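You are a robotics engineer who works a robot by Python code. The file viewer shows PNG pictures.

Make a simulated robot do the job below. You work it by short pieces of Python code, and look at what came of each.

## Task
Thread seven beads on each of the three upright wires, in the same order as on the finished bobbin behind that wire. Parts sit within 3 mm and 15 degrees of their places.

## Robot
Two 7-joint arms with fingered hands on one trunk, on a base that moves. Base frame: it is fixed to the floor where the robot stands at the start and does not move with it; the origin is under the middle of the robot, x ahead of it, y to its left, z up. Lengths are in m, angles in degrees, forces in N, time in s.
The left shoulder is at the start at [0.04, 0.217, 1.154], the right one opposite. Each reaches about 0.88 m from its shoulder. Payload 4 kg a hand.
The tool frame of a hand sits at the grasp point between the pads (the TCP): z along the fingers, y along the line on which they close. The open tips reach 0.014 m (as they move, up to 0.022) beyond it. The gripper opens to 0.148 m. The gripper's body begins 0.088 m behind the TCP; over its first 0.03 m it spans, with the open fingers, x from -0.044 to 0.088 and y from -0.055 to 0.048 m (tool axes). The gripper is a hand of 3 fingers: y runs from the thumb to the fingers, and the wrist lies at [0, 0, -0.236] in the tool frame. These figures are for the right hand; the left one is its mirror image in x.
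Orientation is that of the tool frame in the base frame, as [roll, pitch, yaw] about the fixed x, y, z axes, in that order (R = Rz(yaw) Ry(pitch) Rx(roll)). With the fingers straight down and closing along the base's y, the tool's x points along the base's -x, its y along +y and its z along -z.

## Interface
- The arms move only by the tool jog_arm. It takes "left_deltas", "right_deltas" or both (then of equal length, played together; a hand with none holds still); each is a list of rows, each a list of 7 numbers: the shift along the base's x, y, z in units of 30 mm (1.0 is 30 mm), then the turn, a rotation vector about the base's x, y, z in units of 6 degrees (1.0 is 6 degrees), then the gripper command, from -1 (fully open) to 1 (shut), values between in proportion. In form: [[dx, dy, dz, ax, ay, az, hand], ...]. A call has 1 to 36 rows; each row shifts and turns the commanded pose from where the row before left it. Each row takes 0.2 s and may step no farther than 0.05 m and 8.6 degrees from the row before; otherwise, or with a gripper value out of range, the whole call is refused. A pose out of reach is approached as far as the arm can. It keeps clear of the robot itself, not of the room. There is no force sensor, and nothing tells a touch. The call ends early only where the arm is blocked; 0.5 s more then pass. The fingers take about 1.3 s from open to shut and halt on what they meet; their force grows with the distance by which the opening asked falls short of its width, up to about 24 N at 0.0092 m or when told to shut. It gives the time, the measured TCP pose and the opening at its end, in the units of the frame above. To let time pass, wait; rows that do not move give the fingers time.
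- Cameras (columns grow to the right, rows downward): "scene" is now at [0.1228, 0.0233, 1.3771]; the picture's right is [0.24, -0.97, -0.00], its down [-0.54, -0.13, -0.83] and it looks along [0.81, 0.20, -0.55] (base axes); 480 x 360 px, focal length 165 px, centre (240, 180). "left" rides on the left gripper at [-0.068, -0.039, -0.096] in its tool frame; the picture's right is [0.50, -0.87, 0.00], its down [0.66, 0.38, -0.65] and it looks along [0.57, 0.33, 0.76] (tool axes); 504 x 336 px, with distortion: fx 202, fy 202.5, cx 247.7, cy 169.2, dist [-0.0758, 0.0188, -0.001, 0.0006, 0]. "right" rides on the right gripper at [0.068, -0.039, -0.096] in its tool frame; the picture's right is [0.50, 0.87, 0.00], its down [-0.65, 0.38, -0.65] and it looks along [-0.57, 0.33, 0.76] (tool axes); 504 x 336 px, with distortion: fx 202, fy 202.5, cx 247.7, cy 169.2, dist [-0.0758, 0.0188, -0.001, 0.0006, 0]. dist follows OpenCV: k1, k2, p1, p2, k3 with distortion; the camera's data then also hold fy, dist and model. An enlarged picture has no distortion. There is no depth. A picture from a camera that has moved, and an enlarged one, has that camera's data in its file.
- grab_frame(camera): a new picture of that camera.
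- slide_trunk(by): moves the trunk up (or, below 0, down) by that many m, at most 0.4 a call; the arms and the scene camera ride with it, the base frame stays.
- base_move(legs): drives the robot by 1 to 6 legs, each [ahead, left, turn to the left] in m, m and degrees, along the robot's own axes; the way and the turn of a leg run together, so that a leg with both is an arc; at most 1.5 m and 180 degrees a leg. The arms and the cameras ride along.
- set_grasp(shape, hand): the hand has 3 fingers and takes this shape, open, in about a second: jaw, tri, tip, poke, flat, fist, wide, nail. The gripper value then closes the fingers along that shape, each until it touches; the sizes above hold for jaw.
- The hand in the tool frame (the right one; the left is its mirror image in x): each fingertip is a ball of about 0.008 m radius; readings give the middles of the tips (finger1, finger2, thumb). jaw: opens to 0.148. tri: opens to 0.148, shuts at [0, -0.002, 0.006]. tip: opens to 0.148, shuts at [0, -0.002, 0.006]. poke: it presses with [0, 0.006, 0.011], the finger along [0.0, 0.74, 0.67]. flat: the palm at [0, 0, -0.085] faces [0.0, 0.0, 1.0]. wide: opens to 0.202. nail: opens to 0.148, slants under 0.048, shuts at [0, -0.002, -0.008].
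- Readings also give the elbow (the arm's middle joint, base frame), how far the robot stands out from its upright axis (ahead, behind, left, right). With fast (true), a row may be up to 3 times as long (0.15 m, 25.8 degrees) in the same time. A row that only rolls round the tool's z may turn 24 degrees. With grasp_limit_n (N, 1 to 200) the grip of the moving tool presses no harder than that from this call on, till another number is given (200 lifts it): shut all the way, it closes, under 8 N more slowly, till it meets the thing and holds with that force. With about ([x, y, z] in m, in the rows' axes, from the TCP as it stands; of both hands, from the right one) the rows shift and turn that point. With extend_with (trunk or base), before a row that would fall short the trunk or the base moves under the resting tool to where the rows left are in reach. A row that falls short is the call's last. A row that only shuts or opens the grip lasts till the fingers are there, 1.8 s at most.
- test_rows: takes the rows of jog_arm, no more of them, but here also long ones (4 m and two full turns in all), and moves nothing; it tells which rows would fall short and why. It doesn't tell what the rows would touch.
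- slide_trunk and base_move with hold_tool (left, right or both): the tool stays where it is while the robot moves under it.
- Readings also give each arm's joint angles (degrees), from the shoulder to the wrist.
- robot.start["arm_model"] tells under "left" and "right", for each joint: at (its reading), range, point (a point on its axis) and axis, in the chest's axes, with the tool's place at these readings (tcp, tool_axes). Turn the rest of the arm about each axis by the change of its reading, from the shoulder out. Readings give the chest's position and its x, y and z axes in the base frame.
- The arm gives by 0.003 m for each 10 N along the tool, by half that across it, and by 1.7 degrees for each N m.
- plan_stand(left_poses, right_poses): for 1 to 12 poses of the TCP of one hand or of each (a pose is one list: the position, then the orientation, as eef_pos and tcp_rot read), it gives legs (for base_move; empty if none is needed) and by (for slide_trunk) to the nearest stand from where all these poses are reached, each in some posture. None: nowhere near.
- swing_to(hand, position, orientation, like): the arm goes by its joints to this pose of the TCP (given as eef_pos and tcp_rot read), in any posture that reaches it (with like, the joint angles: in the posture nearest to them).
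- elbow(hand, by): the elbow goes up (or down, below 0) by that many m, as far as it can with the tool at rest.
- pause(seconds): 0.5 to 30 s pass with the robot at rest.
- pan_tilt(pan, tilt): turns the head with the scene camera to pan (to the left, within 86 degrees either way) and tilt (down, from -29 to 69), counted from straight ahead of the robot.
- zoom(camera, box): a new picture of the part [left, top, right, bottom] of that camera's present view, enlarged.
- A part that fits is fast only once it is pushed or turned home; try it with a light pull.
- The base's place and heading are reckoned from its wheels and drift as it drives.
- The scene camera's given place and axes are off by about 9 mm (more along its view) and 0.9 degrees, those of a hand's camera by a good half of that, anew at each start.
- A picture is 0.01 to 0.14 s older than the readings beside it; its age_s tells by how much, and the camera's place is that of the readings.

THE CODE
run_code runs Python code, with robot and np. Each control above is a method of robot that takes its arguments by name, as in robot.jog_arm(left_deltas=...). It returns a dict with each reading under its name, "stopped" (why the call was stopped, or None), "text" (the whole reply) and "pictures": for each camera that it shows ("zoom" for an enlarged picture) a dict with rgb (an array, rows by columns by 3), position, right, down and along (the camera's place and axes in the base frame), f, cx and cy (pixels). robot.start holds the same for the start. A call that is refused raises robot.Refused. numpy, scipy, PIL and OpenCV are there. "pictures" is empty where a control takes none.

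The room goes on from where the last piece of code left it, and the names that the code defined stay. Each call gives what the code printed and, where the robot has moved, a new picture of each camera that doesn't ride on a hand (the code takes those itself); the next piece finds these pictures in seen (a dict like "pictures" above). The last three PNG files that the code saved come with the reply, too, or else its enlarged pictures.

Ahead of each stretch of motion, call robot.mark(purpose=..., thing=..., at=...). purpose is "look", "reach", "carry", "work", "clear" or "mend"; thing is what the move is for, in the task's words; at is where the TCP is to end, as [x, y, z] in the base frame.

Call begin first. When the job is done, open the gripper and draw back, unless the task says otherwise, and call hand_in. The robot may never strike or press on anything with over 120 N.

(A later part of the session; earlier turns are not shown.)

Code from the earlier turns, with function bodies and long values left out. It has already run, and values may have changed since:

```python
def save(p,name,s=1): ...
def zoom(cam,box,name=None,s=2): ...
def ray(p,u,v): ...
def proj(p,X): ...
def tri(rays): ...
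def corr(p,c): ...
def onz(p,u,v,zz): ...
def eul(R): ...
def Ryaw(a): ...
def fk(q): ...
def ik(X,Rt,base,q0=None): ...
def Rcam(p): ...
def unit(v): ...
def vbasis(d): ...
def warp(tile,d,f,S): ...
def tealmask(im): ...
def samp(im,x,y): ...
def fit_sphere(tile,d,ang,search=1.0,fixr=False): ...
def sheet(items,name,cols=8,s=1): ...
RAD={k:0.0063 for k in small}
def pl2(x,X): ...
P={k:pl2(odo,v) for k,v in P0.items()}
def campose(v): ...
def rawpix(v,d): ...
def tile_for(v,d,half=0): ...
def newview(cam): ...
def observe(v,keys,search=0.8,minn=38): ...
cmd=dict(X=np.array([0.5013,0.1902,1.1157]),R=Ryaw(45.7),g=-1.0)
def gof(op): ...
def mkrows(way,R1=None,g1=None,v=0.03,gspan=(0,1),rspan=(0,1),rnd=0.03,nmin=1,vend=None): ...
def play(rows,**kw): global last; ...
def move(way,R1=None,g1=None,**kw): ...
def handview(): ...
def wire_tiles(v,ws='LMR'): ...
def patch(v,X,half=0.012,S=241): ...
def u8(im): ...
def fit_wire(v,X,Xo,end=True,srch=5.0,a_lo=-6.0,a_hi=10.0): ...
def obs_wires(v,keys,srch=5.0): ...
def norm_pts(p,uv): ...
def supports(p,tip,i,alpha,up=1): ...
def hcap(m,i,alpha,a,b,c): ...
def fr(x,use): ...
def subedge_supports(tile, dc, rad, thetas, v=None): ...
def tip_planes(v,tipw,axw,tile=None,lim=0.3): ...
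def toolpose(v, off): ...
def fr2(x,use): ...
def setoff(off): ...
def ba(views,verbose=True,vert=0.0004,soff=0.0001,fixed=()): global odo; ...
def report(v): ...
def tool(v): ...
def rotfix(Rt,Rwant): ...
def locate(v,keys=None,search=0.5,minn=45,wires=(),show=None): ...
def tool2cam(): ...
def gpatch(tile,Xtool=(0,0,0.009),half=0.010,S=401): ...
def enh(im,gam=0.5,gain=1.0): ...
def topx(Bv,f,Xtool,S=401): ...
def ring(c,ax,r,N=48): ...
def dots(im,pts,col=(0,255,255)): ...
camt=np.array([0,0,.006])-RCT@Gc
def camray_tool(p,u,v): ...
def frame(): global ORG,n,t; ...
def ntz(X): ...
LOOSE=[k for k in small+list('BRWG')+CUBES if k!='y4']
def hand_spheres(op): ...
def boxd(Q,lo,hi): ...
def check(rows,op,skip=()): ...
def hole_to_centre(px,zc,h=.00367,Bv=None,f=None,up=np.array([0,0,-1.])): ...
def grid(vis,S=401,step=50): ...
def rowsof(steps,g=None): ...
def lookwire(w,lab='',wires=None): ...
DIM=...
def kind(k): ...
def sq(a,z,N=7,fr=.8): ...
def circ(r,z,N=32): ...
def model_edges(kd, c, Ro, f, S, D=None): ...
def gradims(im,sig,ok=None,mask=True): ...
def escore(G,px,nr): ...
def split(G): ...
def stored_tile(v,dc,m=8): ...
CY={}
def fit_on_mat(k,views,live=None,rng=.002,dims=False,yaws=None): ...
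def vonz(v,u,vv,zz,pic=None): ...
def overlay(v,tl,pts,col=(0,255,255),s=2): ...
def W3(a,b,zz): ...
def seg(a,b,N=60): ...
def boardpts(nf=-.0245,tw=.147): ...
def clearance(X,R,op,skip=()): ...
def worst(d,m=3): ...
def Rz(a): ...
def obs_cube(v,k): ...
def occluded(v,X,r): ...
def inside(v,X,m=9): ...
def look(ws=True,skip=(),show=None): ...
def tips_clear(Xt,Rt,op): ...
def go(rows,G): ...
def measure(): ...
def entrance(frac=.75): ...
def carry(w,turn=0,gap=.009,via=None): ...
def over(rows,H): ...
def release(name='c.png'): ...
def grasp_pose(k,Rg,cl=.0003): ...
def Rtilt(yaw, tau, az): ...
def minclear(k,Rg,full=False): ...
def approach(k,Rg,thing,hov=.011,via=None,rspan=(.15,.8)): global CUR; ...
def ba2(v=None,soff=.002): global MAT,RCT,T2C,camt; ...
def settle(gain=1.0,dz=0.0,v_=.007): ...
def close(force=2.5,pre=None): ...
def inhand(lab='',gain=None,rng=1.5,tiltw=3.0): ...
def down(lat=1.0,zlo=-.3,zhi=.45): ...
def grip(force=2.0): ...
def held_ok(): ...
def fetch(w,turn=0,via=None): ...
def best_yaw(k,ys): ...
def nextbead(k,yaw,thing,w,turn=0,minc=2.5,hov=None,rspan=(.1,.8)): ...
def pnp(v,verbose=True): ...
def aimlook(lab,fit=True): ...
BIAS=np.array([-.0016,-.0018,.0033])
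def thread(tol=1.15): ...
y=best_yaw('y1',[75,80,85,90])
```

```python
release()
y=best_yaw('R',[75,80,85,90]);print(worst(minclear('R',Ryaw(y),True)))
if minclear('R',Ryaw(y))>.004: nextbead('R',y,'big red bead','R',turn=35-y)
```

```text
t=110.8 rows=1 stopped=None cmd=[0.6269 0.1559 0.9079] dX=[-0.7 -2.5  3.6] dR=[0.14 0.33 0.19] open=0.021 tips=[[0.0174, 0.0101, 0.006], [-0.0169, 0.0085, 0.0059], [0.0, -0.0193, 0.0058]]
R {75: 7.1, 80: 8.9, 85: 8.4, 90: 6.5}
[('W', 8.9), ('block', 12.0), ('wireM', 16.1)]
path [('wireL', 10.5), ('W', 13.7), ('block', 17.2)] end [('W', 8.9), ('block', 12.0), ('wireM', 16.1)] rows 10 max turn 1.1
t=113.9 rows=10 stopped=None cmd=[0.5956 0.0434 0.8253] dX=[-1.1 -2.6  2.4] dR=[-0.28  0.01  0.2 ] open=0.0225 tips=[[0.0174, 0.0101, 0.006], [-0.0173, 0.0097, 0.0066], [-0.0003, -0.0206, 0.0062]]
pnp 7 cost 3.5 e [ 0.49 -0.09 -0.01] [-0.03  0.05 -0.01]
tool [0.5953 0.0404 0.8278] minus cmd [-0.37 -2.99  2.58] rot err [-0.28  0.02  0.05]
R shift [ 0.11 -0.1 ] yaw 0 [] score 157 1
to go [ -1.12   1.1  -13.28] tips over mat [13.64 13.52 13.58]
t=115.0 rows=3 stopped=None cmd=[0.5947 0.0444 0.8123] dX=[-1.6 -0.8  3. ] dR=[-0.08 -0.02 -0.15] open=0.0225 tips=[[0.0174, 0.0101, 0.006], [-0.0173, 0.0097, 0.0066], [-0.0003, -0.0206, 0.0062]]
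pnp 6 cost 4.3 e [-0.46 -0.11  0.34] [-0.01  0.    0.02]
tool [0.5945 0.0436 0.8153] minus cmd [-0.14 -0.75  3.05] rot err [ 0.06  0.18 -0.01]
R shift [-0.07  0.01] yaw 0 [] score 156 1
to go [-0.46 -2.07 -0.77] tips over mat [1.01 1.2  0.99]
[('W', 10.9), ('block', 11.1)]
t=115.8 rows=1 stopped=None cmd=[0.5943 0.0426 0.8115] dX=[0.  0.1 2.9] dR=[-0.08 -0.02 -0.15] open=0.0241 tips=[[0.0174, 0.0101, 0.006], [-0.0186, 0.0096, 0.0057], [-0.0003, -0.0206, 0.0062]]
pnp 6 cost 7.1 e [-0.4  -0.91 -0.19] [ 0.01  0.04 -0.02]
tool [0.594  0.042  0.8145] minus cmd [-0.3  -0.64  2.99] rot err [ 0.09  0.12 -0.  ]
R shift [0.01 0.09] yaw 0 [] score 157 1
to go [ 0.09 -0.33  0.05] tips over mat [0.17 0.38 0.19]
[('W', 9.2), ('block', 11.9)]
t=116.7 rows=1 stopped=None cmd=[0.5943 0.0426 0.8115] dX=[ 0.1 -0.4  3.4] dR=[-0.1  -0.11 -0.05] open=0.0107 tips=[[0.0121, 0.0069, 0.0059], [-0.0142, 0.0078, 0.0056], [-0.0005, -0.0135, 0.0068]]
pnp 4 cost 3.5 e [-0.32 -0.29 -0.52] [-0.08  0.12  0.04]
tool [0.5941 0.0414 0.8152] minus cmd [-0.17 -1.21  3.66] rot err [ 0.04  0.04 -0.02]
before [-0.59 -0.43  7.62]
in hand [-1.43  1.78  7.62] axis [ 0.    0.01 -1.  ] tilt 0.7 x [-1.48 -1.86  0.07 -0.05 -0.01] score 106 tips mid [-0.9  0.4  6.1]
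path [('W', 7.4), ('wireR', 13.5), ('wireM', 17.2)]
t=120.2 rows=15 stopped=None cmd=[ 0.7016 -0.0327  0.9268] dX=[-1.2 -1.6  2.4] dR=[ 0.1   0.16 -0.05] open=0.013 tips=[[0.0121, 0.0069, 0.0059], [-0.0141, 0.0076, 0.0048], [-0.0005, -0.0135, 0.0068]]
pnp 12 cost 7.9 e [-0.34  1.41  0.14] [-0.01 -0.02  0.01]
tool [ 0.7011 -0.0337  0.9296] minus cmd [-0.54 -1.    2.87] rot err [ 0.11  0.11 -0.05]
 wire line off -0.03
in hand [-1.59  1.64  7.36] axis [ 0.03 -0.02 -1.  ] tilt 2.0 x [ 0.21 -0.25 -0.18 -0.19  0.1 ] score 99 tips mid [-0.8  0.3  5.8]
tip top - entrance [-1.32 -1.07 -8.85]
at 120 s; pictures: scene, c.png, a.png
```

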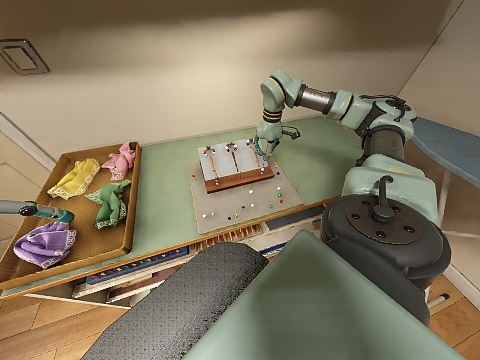

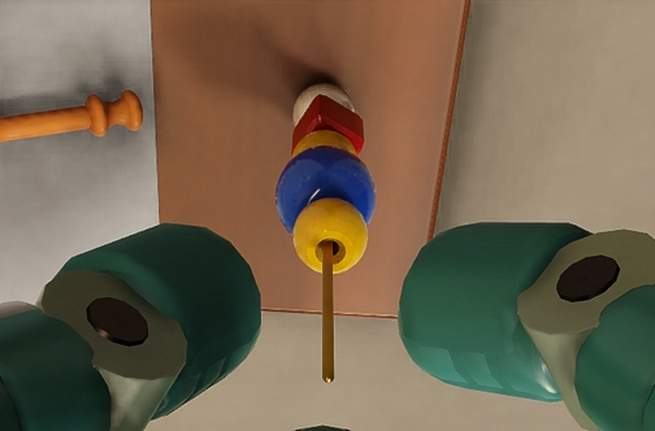

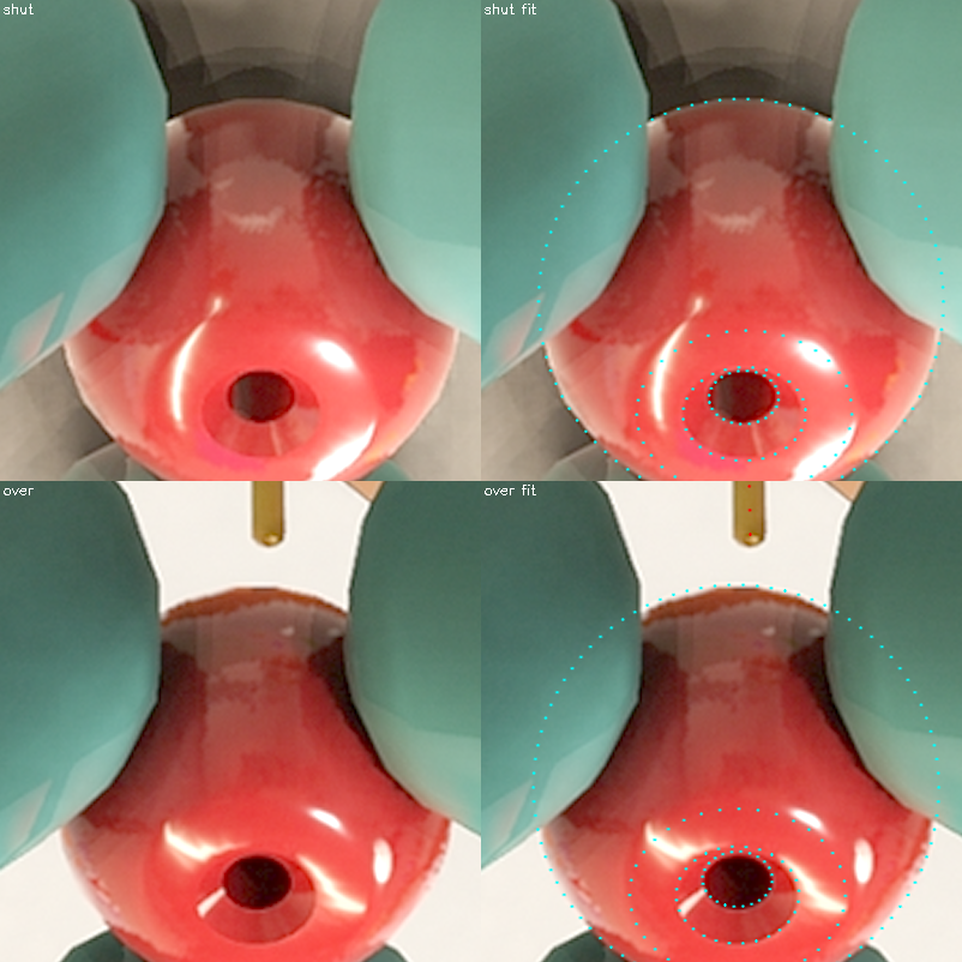

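```python
CUR['c']=CUR['c']+unit(camt-CUR['c'])*.0005
v=CUR['v'];CUR['d']=P['tipR']+[0,0,.00075]-(v['Xt']+v['Rt']@entrance());print(CUR['c'],CUR['d'])
sheet(thread(1.0),'a.png',2,1.0)
```

```text
[-0.0013  0.0015  0.007 ] [-0.0012 -0.0008 -0.0092]
t=121.1 rows=3 stopped=None cmd=[ 0.7008 -0.0332  0.9189] dX=[-1.5  0.4  2.6] dR=[ 0.1   0.16 -0.05] open=0.013 tips=[[0.0121, 0.0069, 0.0059], [-0.0141, 0.0076, 0.0048], [-0.0005, -0.0135, 0.0068]]
pnp 12 cost 9.3 e [-0.06  1.01  0.78] [-0.09 -0.03  0.07]
tool [ 0.6999 -0.0338  0.9224] minus cmd [-0.92 -0.56  3.44] rot err [ 0.1   0.08 -0.02]
 wire line off 0.04
in hand [-1.29  1.5   6.97] axis [ 0.02 -0.01 -1.  ] tilt 1.1 x [-0.03  0.02  0.05  0.09  0.05] score 97 tips mid [-0.8  0.3  5.8]
tip top - entrance [ 0.04 -0.58 -1.95]
t=122.6 rows=5 stopped=None cmd=[ 0.7008 -0.0336  0.9009] dX=[-1.2 -2.1  2.7] dR=[ 0.15  0.08 -0.05] open=0.0128 tips=[[0.0121, 0.0069, 0.0059], [-0.0141, 0.0076, 0.0048], [-0.0005, -0.0135, 0.0068]]
pnp 12 cost 10.8 e [ 0.3  -0.32  1.14] [-0.1   0.04  0.04]
tool [ 0.7001 -0.0353  0.9034] minus cmd [-0.73 -1.76  2.46] rot err [ 0.09  0.04 -0.01]
 wire line off 0.13
in hand [-1.37  1.84  6.97] axis [ 0.02  0.   -1.  ] tilt 1.1 x [-0.25 -0.25  0.06 -0.01  0.02] score 97 tips mid [-0.8  0.3  5.8]
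tip top - entrance [-0.15  0.7  17.1 ]
at 123 s; pictures: scene, a.png
```

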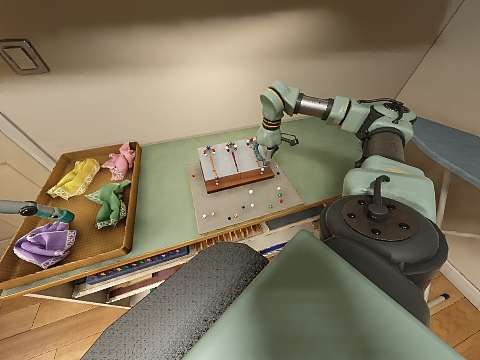

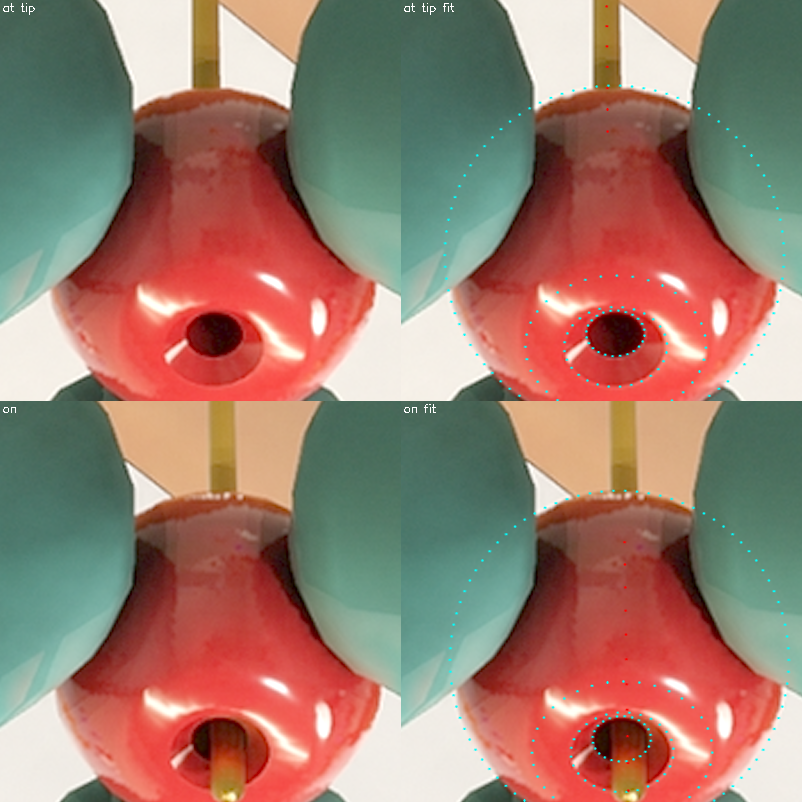

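```python
release()
y=best_yaw('w4',[0,5,10,15]);print(worst(minclear('w4',Ryaw(y),True)))
if minclear('w4',Ryaw(y))>.004: nextbead('w4',y,'white round bead','R',turn=20-y)
```

```text
t=123.8 rows=1 stopped=None cmd=[ 0.7008 -0.0336  0.9009] dX=[-1.1 -2.2  2.8] dR=[ 0.15  0.08 -0.05] open=0.026 tips=[[0.0177, 0.011, 0.0059], [-0.0185, 0.0115, 0.0064], [0.0004, -0.0212, 0.0056]]
w4 {0: 10.1, 5: 9.4, 10: 8.0, 15: 6.9}
[('block', 10.1), ('bc2', 10.9), ('card', 20.1)]
path [('wireR', 5.5), ('block', 14.0), ('bc2', 14.8)] end [('block', 10.1), ('bc2', 10.9), ('card', 20.1)] rows 11 max turn 6.7
t=126.5 rows=11 stopped=None cmd=[ 0.7639 -0.1029  0.8223] dX=[-1.4 -1.7  3.3] dR=[-0.18  0.18  0.2 ] open=0.0168 tips=[[0.0154, 0.0096, 0.0063], [-0.0145, 0.0092, 0.0053], [-0.0005, -0.0172, 0.0071]]
pnp 4 cost 3.3 e [-0.15  0.37 -0.78] [-0.03  0.06  0.03]
tool [ 0.7631 -0.1046  0.826 ] minus cmd [-0.8  -1.67  3.69] rot err [-0.12  0.16  0.04]
w4 shift [-0.02  0.01] yaw 0 [] score 162 1
to go [ -0.82  -0.12 -11.39] tips over mat [11.73 11.64 11.7 ]
t=127.8 rows=3 stopped=None cmd=[ 0.7632 -0.103   0.8112] dX=[-0.5 -1.3  3. ] dR=[-0.12 -0.04  0.13] open=0.0192 tips=[[0.0154, 0.0096, 0.0063], [-0.0145, 0.0092, 0.0053], [0.0, -0.0171, 0.0055]]
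pnp 3 cost 2.9 e [ 0.23 -0.99 -0.05] [-0.04 -0.02 -0.05]
tool [ 0.7621 -0.1043  0.8146] minus cmd [-1.09 -1.33  3.45] rot err [-0.06 -0.13  0.09]
w4 shift [-0.04  0.05] yaw 0 [] score 162 1
to go [ 0.12 -0.31 -0.06] tips over mat [0.29 0.45 0.35]
[('block', 9.7), ('bc2', 10.9)]
t=129.0 rows=1 stopped=None cmd=[ 0.7632 -0.103   0.8112] dX=[-0.5 -1.4  2.9] dR=[-0.12 -0.04  0.13] open=0.008 tips=[[0.0101, 0.0052, 0.0062], [-0.0102, 0.0061, 0.0059], [0.0, -0.0124, 0.0058]]
pnp 2 cost 2.7 e [ 0.33 -0.99 -0.14] [-0.03 -0.01 -0.05]
tool [ 0.7621 -0.1044  0.8144] minus cmd [-1.05 -1.44  3.19] rot err [-0.05 -0.14  0.05]
before [-0.44 -0.71  9.38]
in hand [ 0.43 -0.14  9.38] axis [-0.04  0.01 -1.  ] tilt 2.3 x [-0.94  0.45  0.04  0.23 -0.03] score 110 tips mid [-0.  -0.4  6. ]
path [('bc2', 12.5), ('block', 12.9), ('wireR', 13.7)]
t=131.5 rows=10 stopped=None cmd=[ 0.7023 -0.0301  0.926 ] dX=[-1.3 -1.1  2.1] dR=[ 0.09 -0.01 -0.16] open=0.0001 tips=[[0.0077, 0.0039, 0.0073], [-0.0061, 0.0036, 0.0067], [0.0007, -0.0081, 0.0061]]
pnp 14 cost 10.0 e [-0.95 -0.33  0.34] [ 0.01 -0.11  0.  ]
tool [ 0.7007 -0.0312  0.9286] minus cmd [-1.61 -1.15  2.64] rot err [ 0.   -0.21 -0.17]
 wire line off 0.08
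in hand [ 0.31 -0.32  9.32] axis [ 0.  0. -1.] tilt 0.0 x [ 0.23 -0.06 -0.04 -0.27  0.  ] score 1 tips mid [ 0.8 -0.2  6.7]
tip top - entrance [-0.42 -0.6  -8.38]
at 131 s; pictures: scene, c.png, a.png
```

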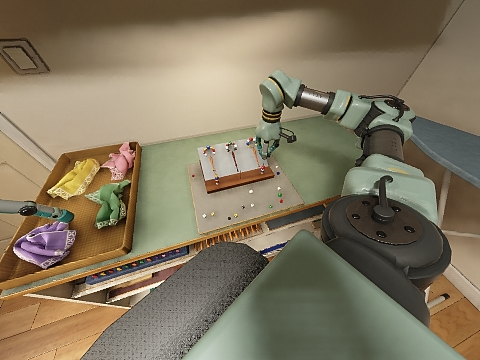

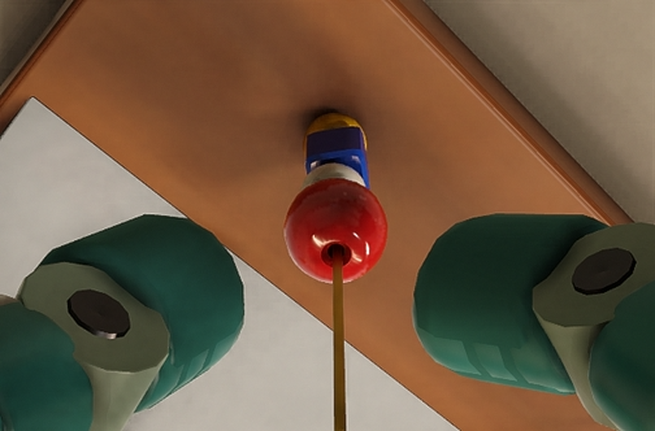

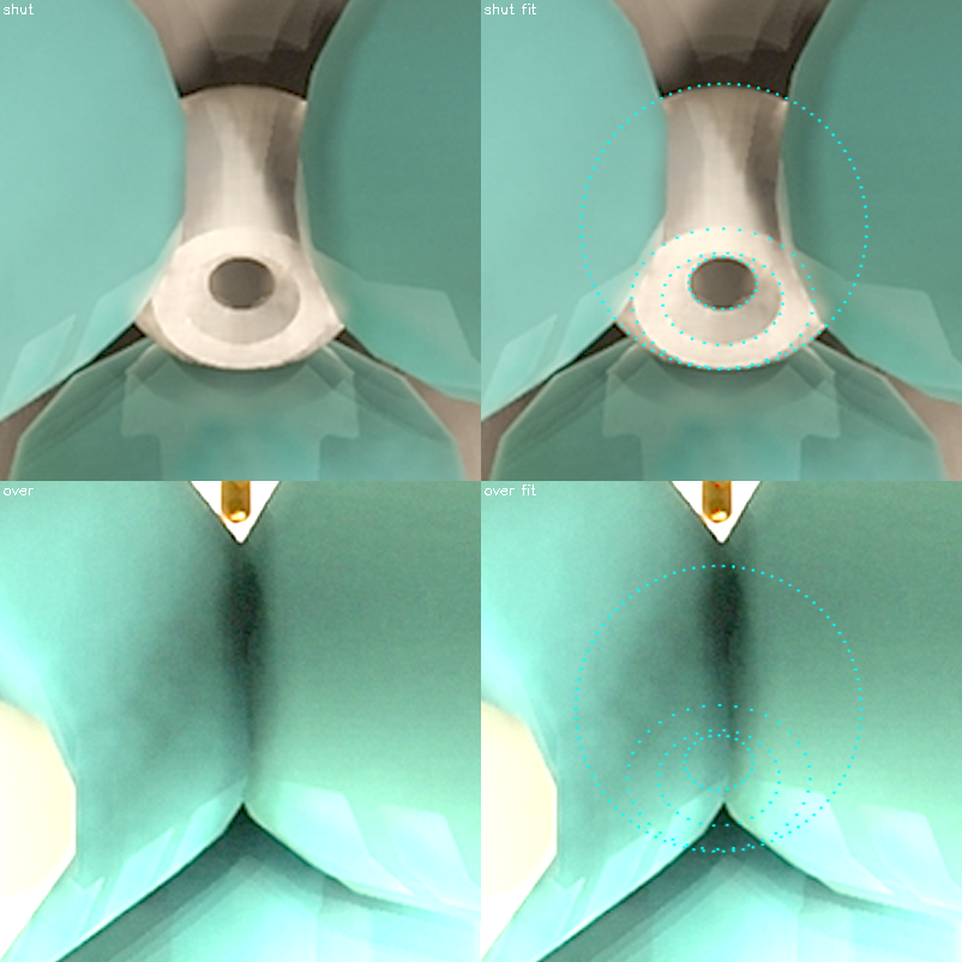

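```python
v=handview();save(v['pic'],'a.png',2);zoom('scene',[250,145,310,190],'b.png');zoom('right',[110,30,220,110],'c.png');
```

```text
at 131 s; pictures: a.png, b.png, c.png
```

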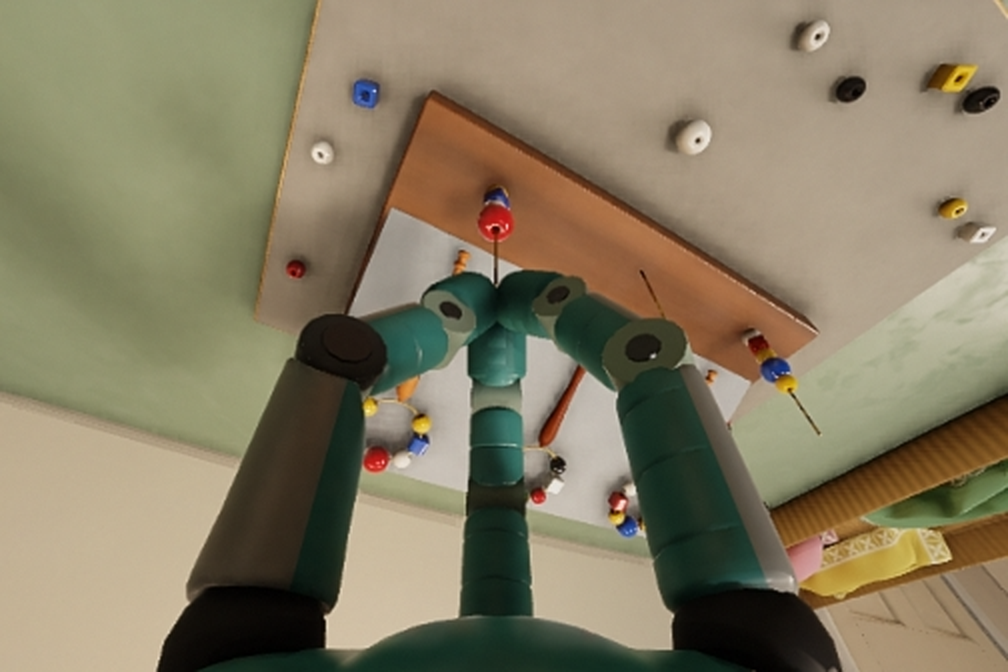

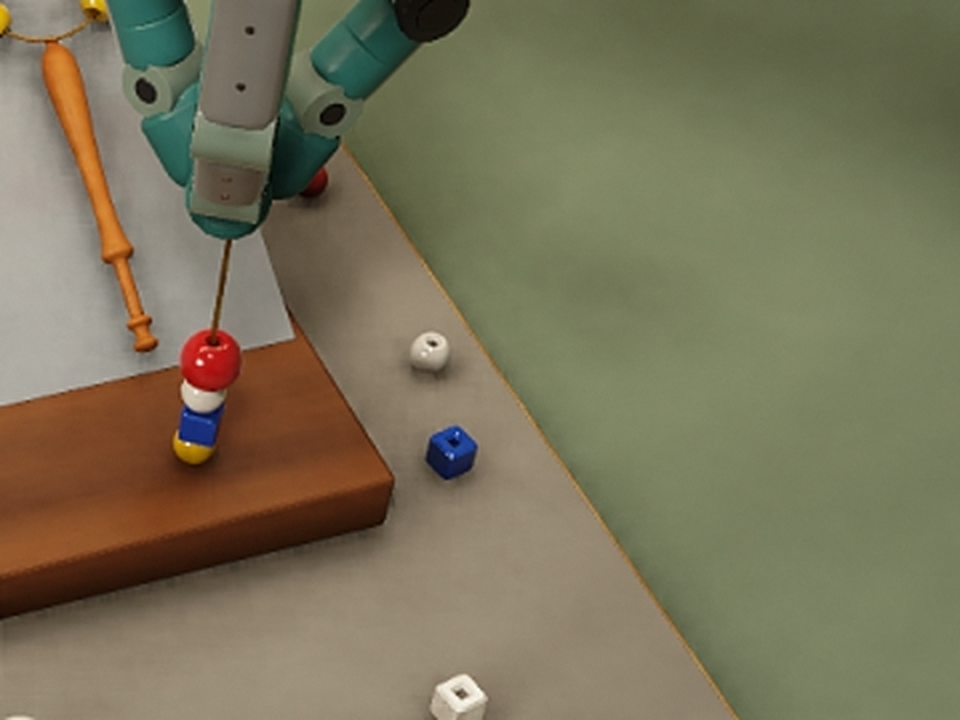

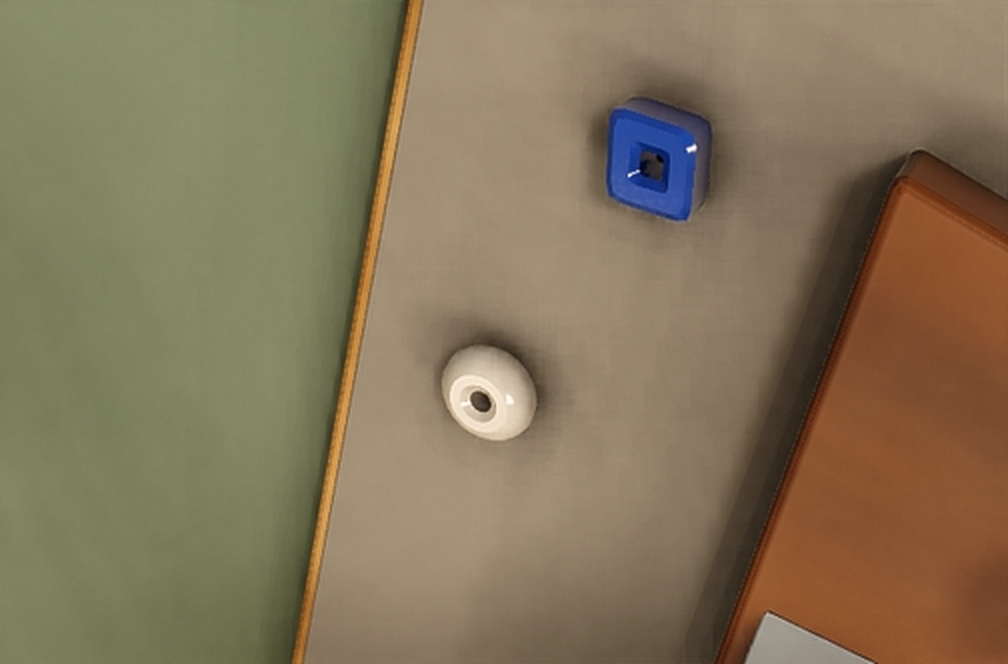

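```python
LOOSE.append('w4');v=look(skip=['w4']);fit_on_mat('w4',[v],v,.003)
def carry(w,turn=0,gap=.009,via=None):
    k=CUR['k'];CUR['w']=w;Rw=Rz(turn)@CUR['Rg'];CUR['Rw']=Rw
    if k in LOOSE: LOOSE.remove(k)
    H=P['tip'+w]+[0,0,.00075+gap]-Rw@entrance()-BIAS;S=cmd['X'].copy();d=(S-H)*[1,1,0];L=np.linalg.norm(d)
    pre=rowsof([[0,0,.001],[0,0,.0025]])
    way=via or [S-CUR['Rg'][:,2]*.045,H+d/L*min(.05,L*.7)+[0,0,.012],H+[0,0,.012],H]
    cmd['X']=S+[0,0,.0035];rows=pre+mkrows(way,Rz(turn)@cmd['R'],v=.03,rspan=(.25,.85));cmd['X']=S
    print('path',worst(check(rows,.012)));return rows,H
def go(rows,G,purpose='reach'):
    robot.mark(purpose=purpose,thing=CUR['thing'],at=[float(x) for x in G]);play(rows);return measure()
rows,G=approach('w4',Ryaw(5),'white round bead');go(rows,G,'mend');ok=down();print(ok)
if ok: sheet(grip(3.0),'a.png',2,1.2)
```

```text
pnp 13 cost 7.4 e [-0.9  -0.42  0.31] [ 0.02 -0.1  -0.  ]
tool [ 0.7007 -0.0313  0.9286] minus cmd [-1.58 -1.21  2.62] rot err [ 0.02 -0.21 -0.17]
w4 shift [-1.67  0.64] yaw 0 [] score 163 1
path [('bc2', 12.5), ('block', 14.0), ('wireR', 16.8)] end [('bc2', 8.3), ('block', 10.3), ('card', 21.4)] rows 8 max turn 4.2
t=133.6 rows=8 stopped=None cmd=[ 0.7621 -0.1022  0.8223] dX=[ 0.4 -1.8  1.9] dR=[ 0.02 -0.01  0.3 ] open=0.0189 tips=[[0.0159, 0.0096, 0.0066], [-0.0141, 0.0088, 0.0055], [-0.0003, -0.0164, 0.0057]]
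pnp 4 cost 3.1 e [0.71 0.35 0.38] [-0.02 -0.05  0.07]
tool [ 0.7614 -0.1042  0.8248] minus cmd [-0.66 -1.98  2.58] rot err [-0.06 -0.16  0.15]
w4 shift [-0.03  0.03] yaw 0 [] score 162 1
to go [ -0.98   0.2  -10.28] tips over mat [10.54 10.61 10.57]
t=134.6 rows=3 stopped=None cmd=[ 0.7613 -0.1021  0.8123] dX=[ 0.5 -0.7  1.3] dR=[ 0.04 -0.15  0.25] open=0.0189 tips=[[0.0159, 0.0096, 0.0066], [-0.0141, 0.0088, 0.0055], [-0.0003, -0.0164, 0.0057]]
pnp 4 cost 4.3 e [-0.82  0.76  0.15] [-0.01  0.03  0.02]
tool [ 0.7608 -0.1038  0.8147] minus cmd [-0.47 -1.72  2.41] rot err [ 0.02 -0.25  0.23]
w4 shift [-0.02 -0.01] yaw 0 [] score 165 1
to go [-0.36 -0.24 -0.13] tips over mat [0.42 0.47 0.41]
[('bc2', 8.6), ('block', 10.3)]
True
t=135.7 rows=1 stopped=None cmd=[ 0.7613 -0.1021  0.8123] dX=[-1.  -1.3  3.3] dR=[ 0.04 -0.15  0.35] open=0.0059 tips=[[0.0102, 0.0072, 0.0064], [-0.0101, 0.006, 0.0064], [0.0004, -0.0101, 0.0053]]
pnp 2 cost 5.1 e [-1.    0.61 -0.7 ] [0.   0.12 0.04]
tool [ 0.7601 -0.1041  0.8153] minus cmd [-1.19 -2.02  2.99] rot err [-0.07 -0.17  0.23]
before [-0.76 -0.47 10.3 ]
in hand [-0.16  0.37 10.3 ] axis [-0.04  0.03 -1.  ] tilt 3.0 x [-1.02  0.09  0.19  0.3   0.01] score 88 tips mid [0.2 1.  6. ]
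at 136 s; pictures: scene, a.png
```

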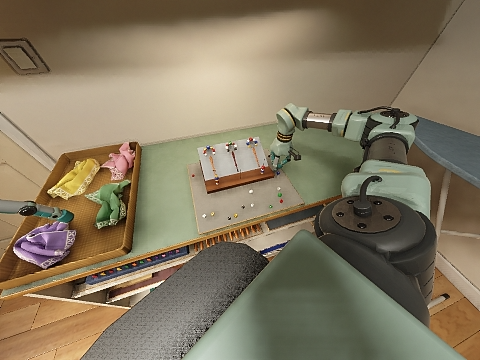

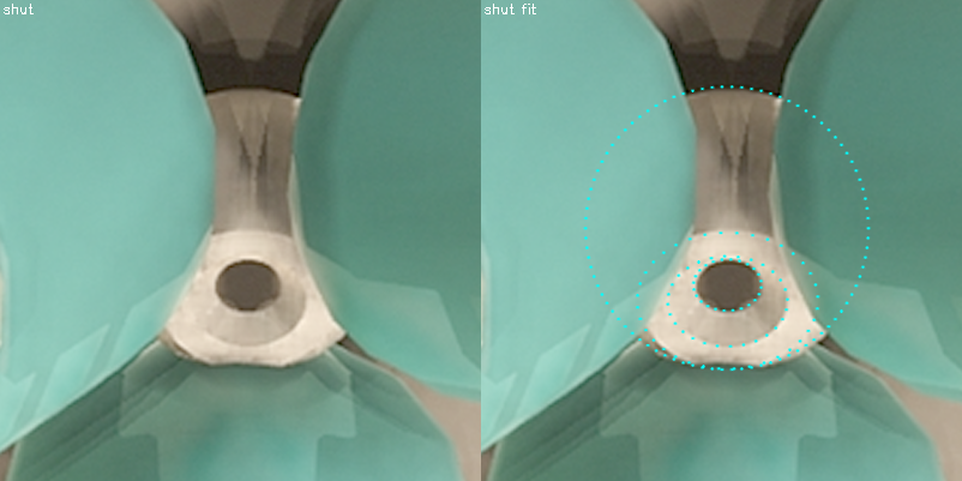

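```python
robot.mark(purpose='carry',thing='white round bead to the right wire',at=[float(x) for x in P['tipR']+[0,0,.024]])
play(rowsof([[0,0,.001],[0,0,.0025],[0,0,.003]]));it=inhand('over',rng=.75)
if held_ok():
    rows,H=carry('R',15);it+=over(rows[2:-1]+[[a+b+c for a,b,c in zip(rows[-1][:6],rows[0][:6],rows[1][:6])]+[1.0]] if False else rows,H)
sheet(it,'a.png',2,1.0)
```

```text
t=136.7 rows=3 stopped=None cmd=[ 0.7613 -0.1021  0.8188] dX=[-1.1 -2.6  1.5] dR=[ 0.04 -0.15  0.35] open=0.0058 tips=[[0.0102, 0.0072, 0.0064], [-0.0101, 0.006, 0.0064], [0.0004, -0.0101, 0.0053]]
in hand [-0.1   0.37 10.51] axis [-0.03  0.04 -1.  ] tilt 2.8 x [-0.04  0.21  0.07 -0.11  0.05] score 78 tips mid [0.2 1.  6. ]
path [('bc2', 12.3), ('wireR', 14.7), ('block', 14.9)]
t=139.6 rows=12 stopped=None cmd=[ 0.7019 -0.0306  0.9271] dX=[-0.7 -2.2  2.9] dR=[ 0.08 -0.13  0.05] open=0.0059 tips=[[0.0102, 0.0072, 0.0064], [-0.01, 0.0045, 0.0062], [0.0004, -0.0101, 0.0053]]
pnp 13 cost 7.3 e [0.44 0.01 1.11] [ 0.02 -0.01 -0.06]
tool [ 0.7005 -0.0332  0.9304] minus cmd [-1.42 -2.55  3.27] rot err [ 0.13 -0.17  0.11]
 wire line off 0.07
in hand [-0.18  0.29 10.39] axis [-0.04  0.05 -1.  ] tilt 3.5 x [ 0.12 -0.12  0.06  0.07  0.01] score 76 tips mid [0.2 0.5 6. ]
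tip top - entrance [-0.31  0.83 -9.07]
at 140 s; pictures: scene, a.png
```

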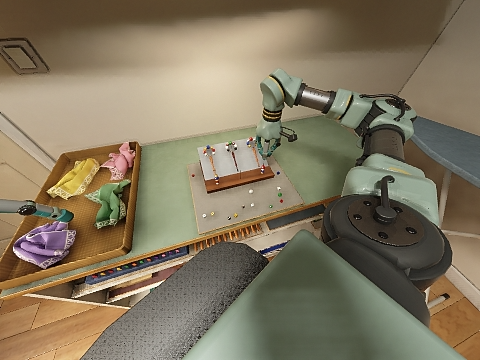

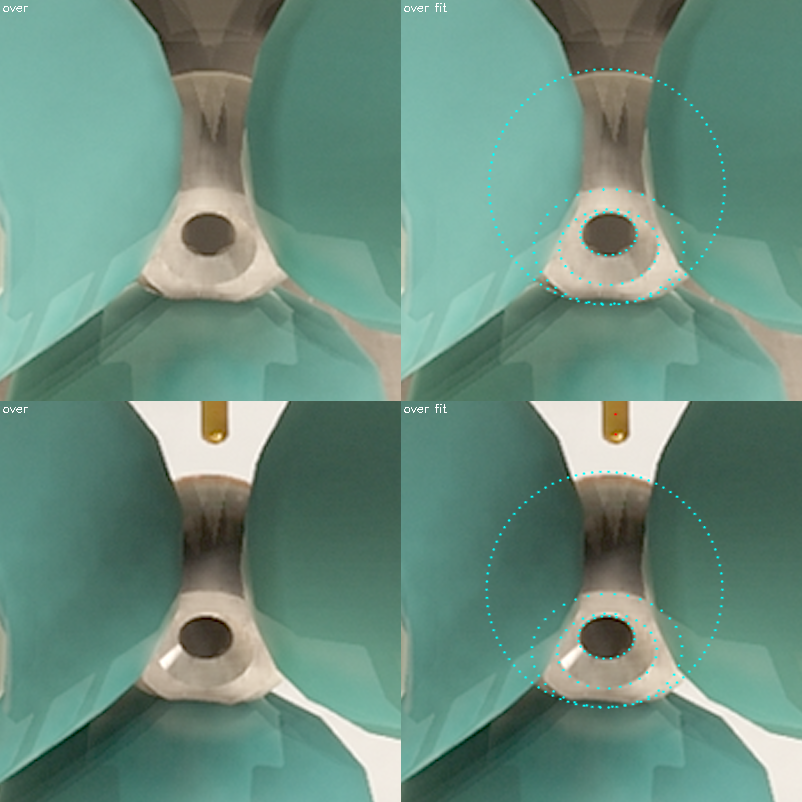

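```python
sheet(thread(),'a.png',2,1.0)
```

```text
t=140.6 rows=3 stopped=None cmd=[ 0.7017 -0.0301  0.9194] dX=[-1.2 -1.4  2.1] dR=[ 0.17 -0.1   0.05] open=0.0057 tips=[[0.0101, 0.005, 0.0059], [-0.0106, 0.0056, 0.0061], [0.0004, -0.0101, 0.0053]]
pnp 12 cost 9.4 e [-0.22  0.28 -0.55] [-0.04 -0.05  0.12]
tool [ 0.7013 -0.0317  0.922 ] minus cmd [-0.4  -1.62  2.54] rot err [ 0.16 -0.1   0.11]
 wire line off 0.03
in hand [ 0.16  0.38 10.39] axis [-0.02  0.04 -1.  ] tilt 2.7 x [-0.26  0.25 -0.05 -0.09  0.18] score 79 tips mid [-0.   0.2  5.8]
tip top - entrance [-0.75 -0.72 -0.68]
t=141.9 rows=4 stopped=None cmd=[ 0.7012 -0.0305  0.9078] dX=[-0.5 -1.5  3.3] dR=[ 0.17 -0.1   0.05] open=0.0052 tips=[[0.0101, 0.005, 0.0059], [-0.01, 0.0045, 0.0052], [0.0004, -0.0101, 0.0053]]
pnp 12 cost 5.2 e [-0.28  0.51  0.53] [ 0.   -0.04 -0.02]
tool [ 0.6998 -0.0322  0.9114] minus cmd [-1.39 -1.72  3.62] rot err [ 0.18 -0.16  0.1 ]
 wire line off -0.01
in hand [ 0.23 -0.15 10.39] axis [-0.06  0.07 -1.  ] tilt 5.1 x [ 0.42  0.34  0.17  0.22 -0.01] score 72 tips mid [ 0.2 -0.2  5.5]
tip top - entrance [0.66 0.45 9.85]
at 142 s; pictures: scene, a.png
```

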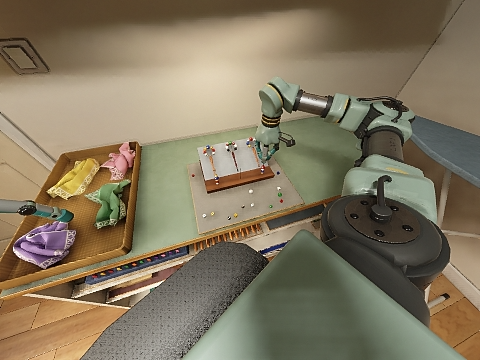

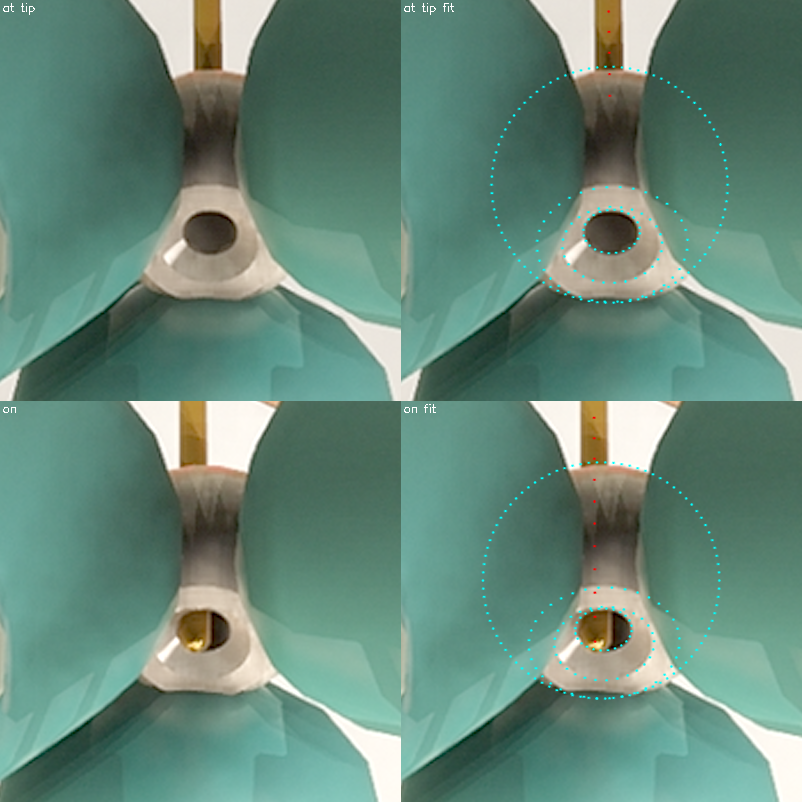

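```python
def grip(force=3.0):
    d=CUR['d'];pre=None
    if d[2]<-.00035: pre=np.r_[d[:2]*.5,d[2]]
    return close(force,pre)
release()
y=best_yaw('bc2',[10,14,18,22,26,30,34]);print(worst(minclear('bc2',Ryaw(y),True)),CY['bc2'])
```

```text
t=143.1 rows=1 stopped=None cmd=[ 0.7012 -0.0305  0.9078] dX=[-0.7 -1.5  3.1] dR=[ 0.17 -0.1   0.05] open=0.0212 tips=[[0.0176, 0.0089, 0.0065], [-0.0172, 0.0087, 0.0059], [0.0005, -0.0185, 0.0057]]
bc2 {10: -0.1, 14: 1.6, 18: 3.4, 22: 3.4, 26: 2.0, 30: 0.6, 34: -0.7}
[('block', 3.4), ('card', 13.5), ('wireR', 27.7)] 34.053942409088
at 143 s; pictures: scene, c.png
```

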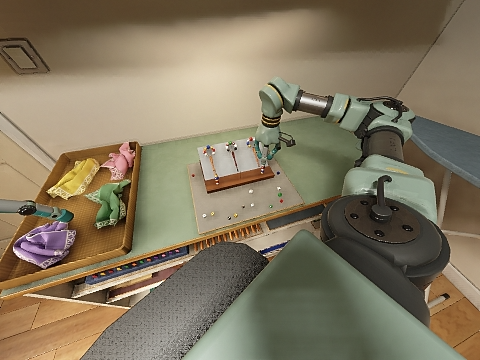

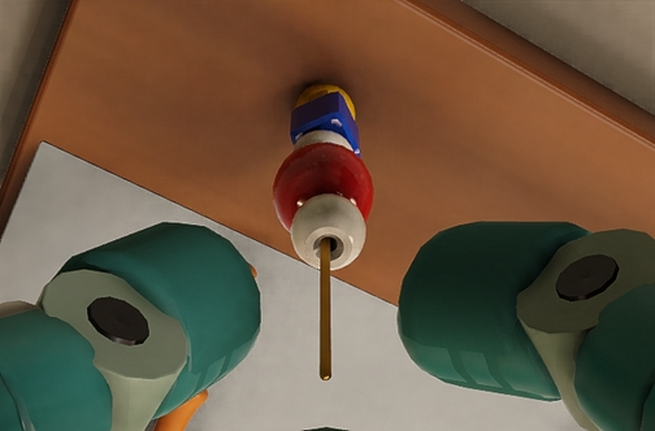

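```python
nextbead('bc2',20,'blue cube bead','R')
```

```text
path [('block', 5.8), ('wireR', 9.4), ('card', 19.3)] end [('block', 4.2), ('card', 13.7), ('wireR', 28.0)] rows 8 max turn 0.0
t=145.4 rows=8 stopped=None cmd=[ 0.7215 -0.1049  0.8223] dX=[-2.1  0.7  4.7] dR=[ 0.07  0.14 -0.  ] open=0.0217 tips=[[0.0176, 0.0089, 0.0065], [-0.0172, 0.0087, 0.0059], [0.0005, -0.0185, 0.0057]]
pnp 5 cost 2.8 e [ 0.15 -0.28 -0.51] [-0.05 -0.02 -0.04]
tool [ 0.7199 -0.106   0.8275] minus cmd [-1.52 -1.09  5.27] rot err [0.05 0.06 0.05]
bc2 shift [ 0.   -0.02] yaw 34.1 [] score 151 1
to go [ -0.08  -0.72 -12.97] tips over mat [13.31 13.29 13.23]
t=146.6 rows=3 stopped=None cmd=[ 0.7214 -0.1055  0.8096] dX=[-0.8 -0.6  4.8] dR=[ 0.11  0.19 -0.05] open=0.0215 tips=[[0.0176, 0.0089, 0.0065], [-0.0172, 0.0087, 0.0059], [0.0005, -0.0185, 0.0057]]
pnp 6 cost 6.2 e [-1.    0.38  0.66] [0.02 0.03 0.05]
tool [ 0.7203 -0.1065  0.8147] minus cmd [-1.05 -0.97  5.11] rot err [ 0.1   0.07 -0.02]
bc2 shift [-0.03  0.  ] yaw 34.9 [] score 159 1
to go [-0.5  -0.23 -0.13] tips over mat [0.43 0.44 0.42]
[('block', 4.1), ('card', 13.6)]
t=147.5 rows=1 stopped=None cmd=[ 0.7214 -0.1055  0.8096] dX=[-1.4 -0.8  5.8] dR=[ 0.15  0.1  -0.05] open=0.0054 tips=[[0.0119, 0.0071, 0.0067], [-0.0117, 0.0058, 0.0067], [0.0002, -0.0121, 0.0069]]
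pnp 5 cost 4.6 e [ 0.62 -0.1  -0.29] [-0.09 -0.09 -0.06]
tool [ 0.72   -0.1064  0.8154] minus cmd [-1.4  -0.91  5.81] rot err [ 0.26 -0.04 -0.04]
before [-0.13 -0.75  9.89]
in hand [ 0.19 -0.1   9.89] axis [-0.08  0.03 -1.  ] tilt 4.7 x [-0.72 -0.05  0.18  0.5   0.15] score 93 tips mid [0.1 0.3 6.8]
path [('block', 5.8), ('wireR', 14.5), ('card', 16.1)]
t=150.4 rows=12 stopped=None cmd=[ 0.7022 -0.03    0.927 ] dX=[-0.9  0.4  0.8] dR=[ 0.11  0.19 -0.05] open=0.0081 tips=[[0.012, 0.0077, 0.0062], [-0.0093, 0.0054, 0.0059], [-0.0002, -0.0122, 0.006]]
pnp 14 cost 8.7 e [-0.87  0.58  0.18] [ 0.01 -0.01  0.08]
tool [ 0.702  -0.0307  0.9291] minus cmd [-0.19 -0.71  2.09] rot err [0.18 0.08 0.  ]
 wire line off 0.03
in hand [-0.57  0.28  9.89] axis [-0.02  0.03 -1.  ] tilt 2.3 x [ 0.06 -0.85  0.03 -0.37  0.21] score 101 tips mid [0.8 0.3 6. ]
tip top - entrance [-2.22 -1.8  -7.78]
at 150 s; pictures: scene, a.png
```

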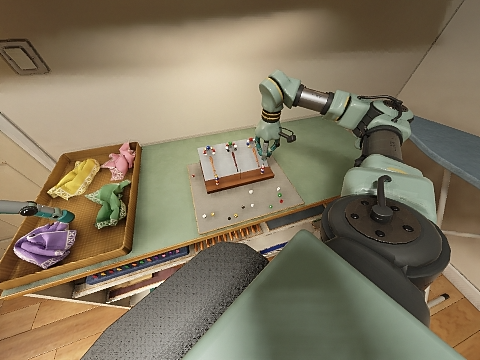

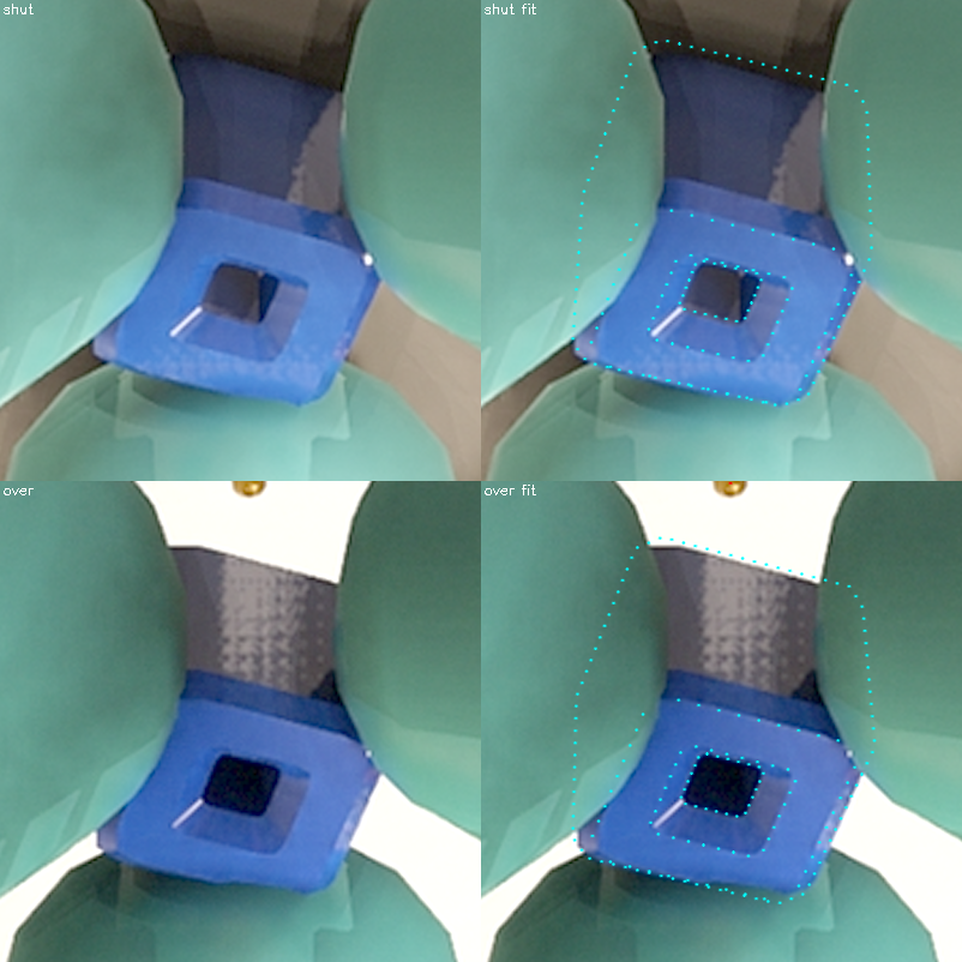

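```python
def thread(tol=1.1):
    w=CUR['w'];h=DIM[kind(CUR['k'])]['h'];CUR['on']=False
    if last['right_opening']<.003: print('EMPTY');return []
    robot.mark(purpose='work',thing='thread '+CUR['thing']+' on the '+dict(L='left',M='middle',R='right')[w]+' wire',at=[float(x) for x in CUR['v']['Xt']+CUR['d']-[0,0,2*h+.001]])
    it=[]
    for rep in range(4):
        d=CUR['d'];lat=np.hypot(*d[:2])
        if d[2]>-.0033 and lat<tol*1e-3: break
        if rep==3: print('NOT CENTRED');return it
        move([cmd['X']+np.r_[d[:2]*(.7 if rep==0 and lat<.0015 else .88),min(0,d[2]+.0017)]],v=.005);it=aimlook('at tip')
    d=CUR['d'];dz=d[2]-2*h-.0018;z0=max(dz,min(-.0005,d[2]-.0003));N=3 if h<.006 else 4
    play(rowsof([np.r_[d[:2]*.6,z0]]+[[0,0,(dz-z0)/N]]*N));CUR['on']=True
    return it+aimlook('on')
sheet(thread(),'a.png',2,1.0)
```

```text
t=151.2 rows=2 stopped=None cmd=[ 0.7003 -0.0316  0.9209] dX=[ 0.1 -1.8  1.5] dR=[0.37 0.07 0.15] open=0.0081 tips=[[0.012, 0.0077, 0.0062], [-0.0093, 0.0054, 0.0059], [-0.0002, -0.0122, 0.006]]
pnp 11 cost 6.5 e [-0.97  0.15 -0.44] [-0.03 -0.09  0.09]
tool [ 0.6993 -0.0323  0.9237] minus cmd [-0.97 -0.71  2.82] rot err [0.22 0.05 0.08]
 wire line off 0.03
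in hand [-0.61  0.28  9.89] axis [-0.02  0.02 -1.  ] tilt 1.7 x [ 0.02 -0.03 -0.06 -0.04  0.04] score 99 tips mid [0.8 0.3 6. ]
tip top - entrance [ 0.47 -0.27 -2.43]
t=152.6 rows=4 stopped=None cmd=[ 0.7005 -0.0318  0.9062] dX=[-1.5 -2.   3.3] dR=[0.37 0.07 0.15] open=0.0084 tips=[[0.0109, 0.0079, 0.0068], [-0.0111, 0.0057, 0.0051], [-0.0002, -0.0122, 0.006]]
pnp 11 cost 6.2 e [ 0.29  0.07 -0.44] [-0.04 -0.06  0.02]
tool [ 0.699  -0.0332  0.9095] minus cmd [-1.55 -1.41  3.33] rot err [0.2  0.06 0.03]
in hand [-1.24  0.51  9.89] axis [-0.01  0.05 -1.  ] tilt 2.8 x [ 0.13 -0.66  0.15 -0.01 -0.06] score 103 tips mid [-0.1  0.5  6. ]
tip top - entrance [ 0.23  0.23 11.79]
at 153 s; pictures: scene, a.png
```

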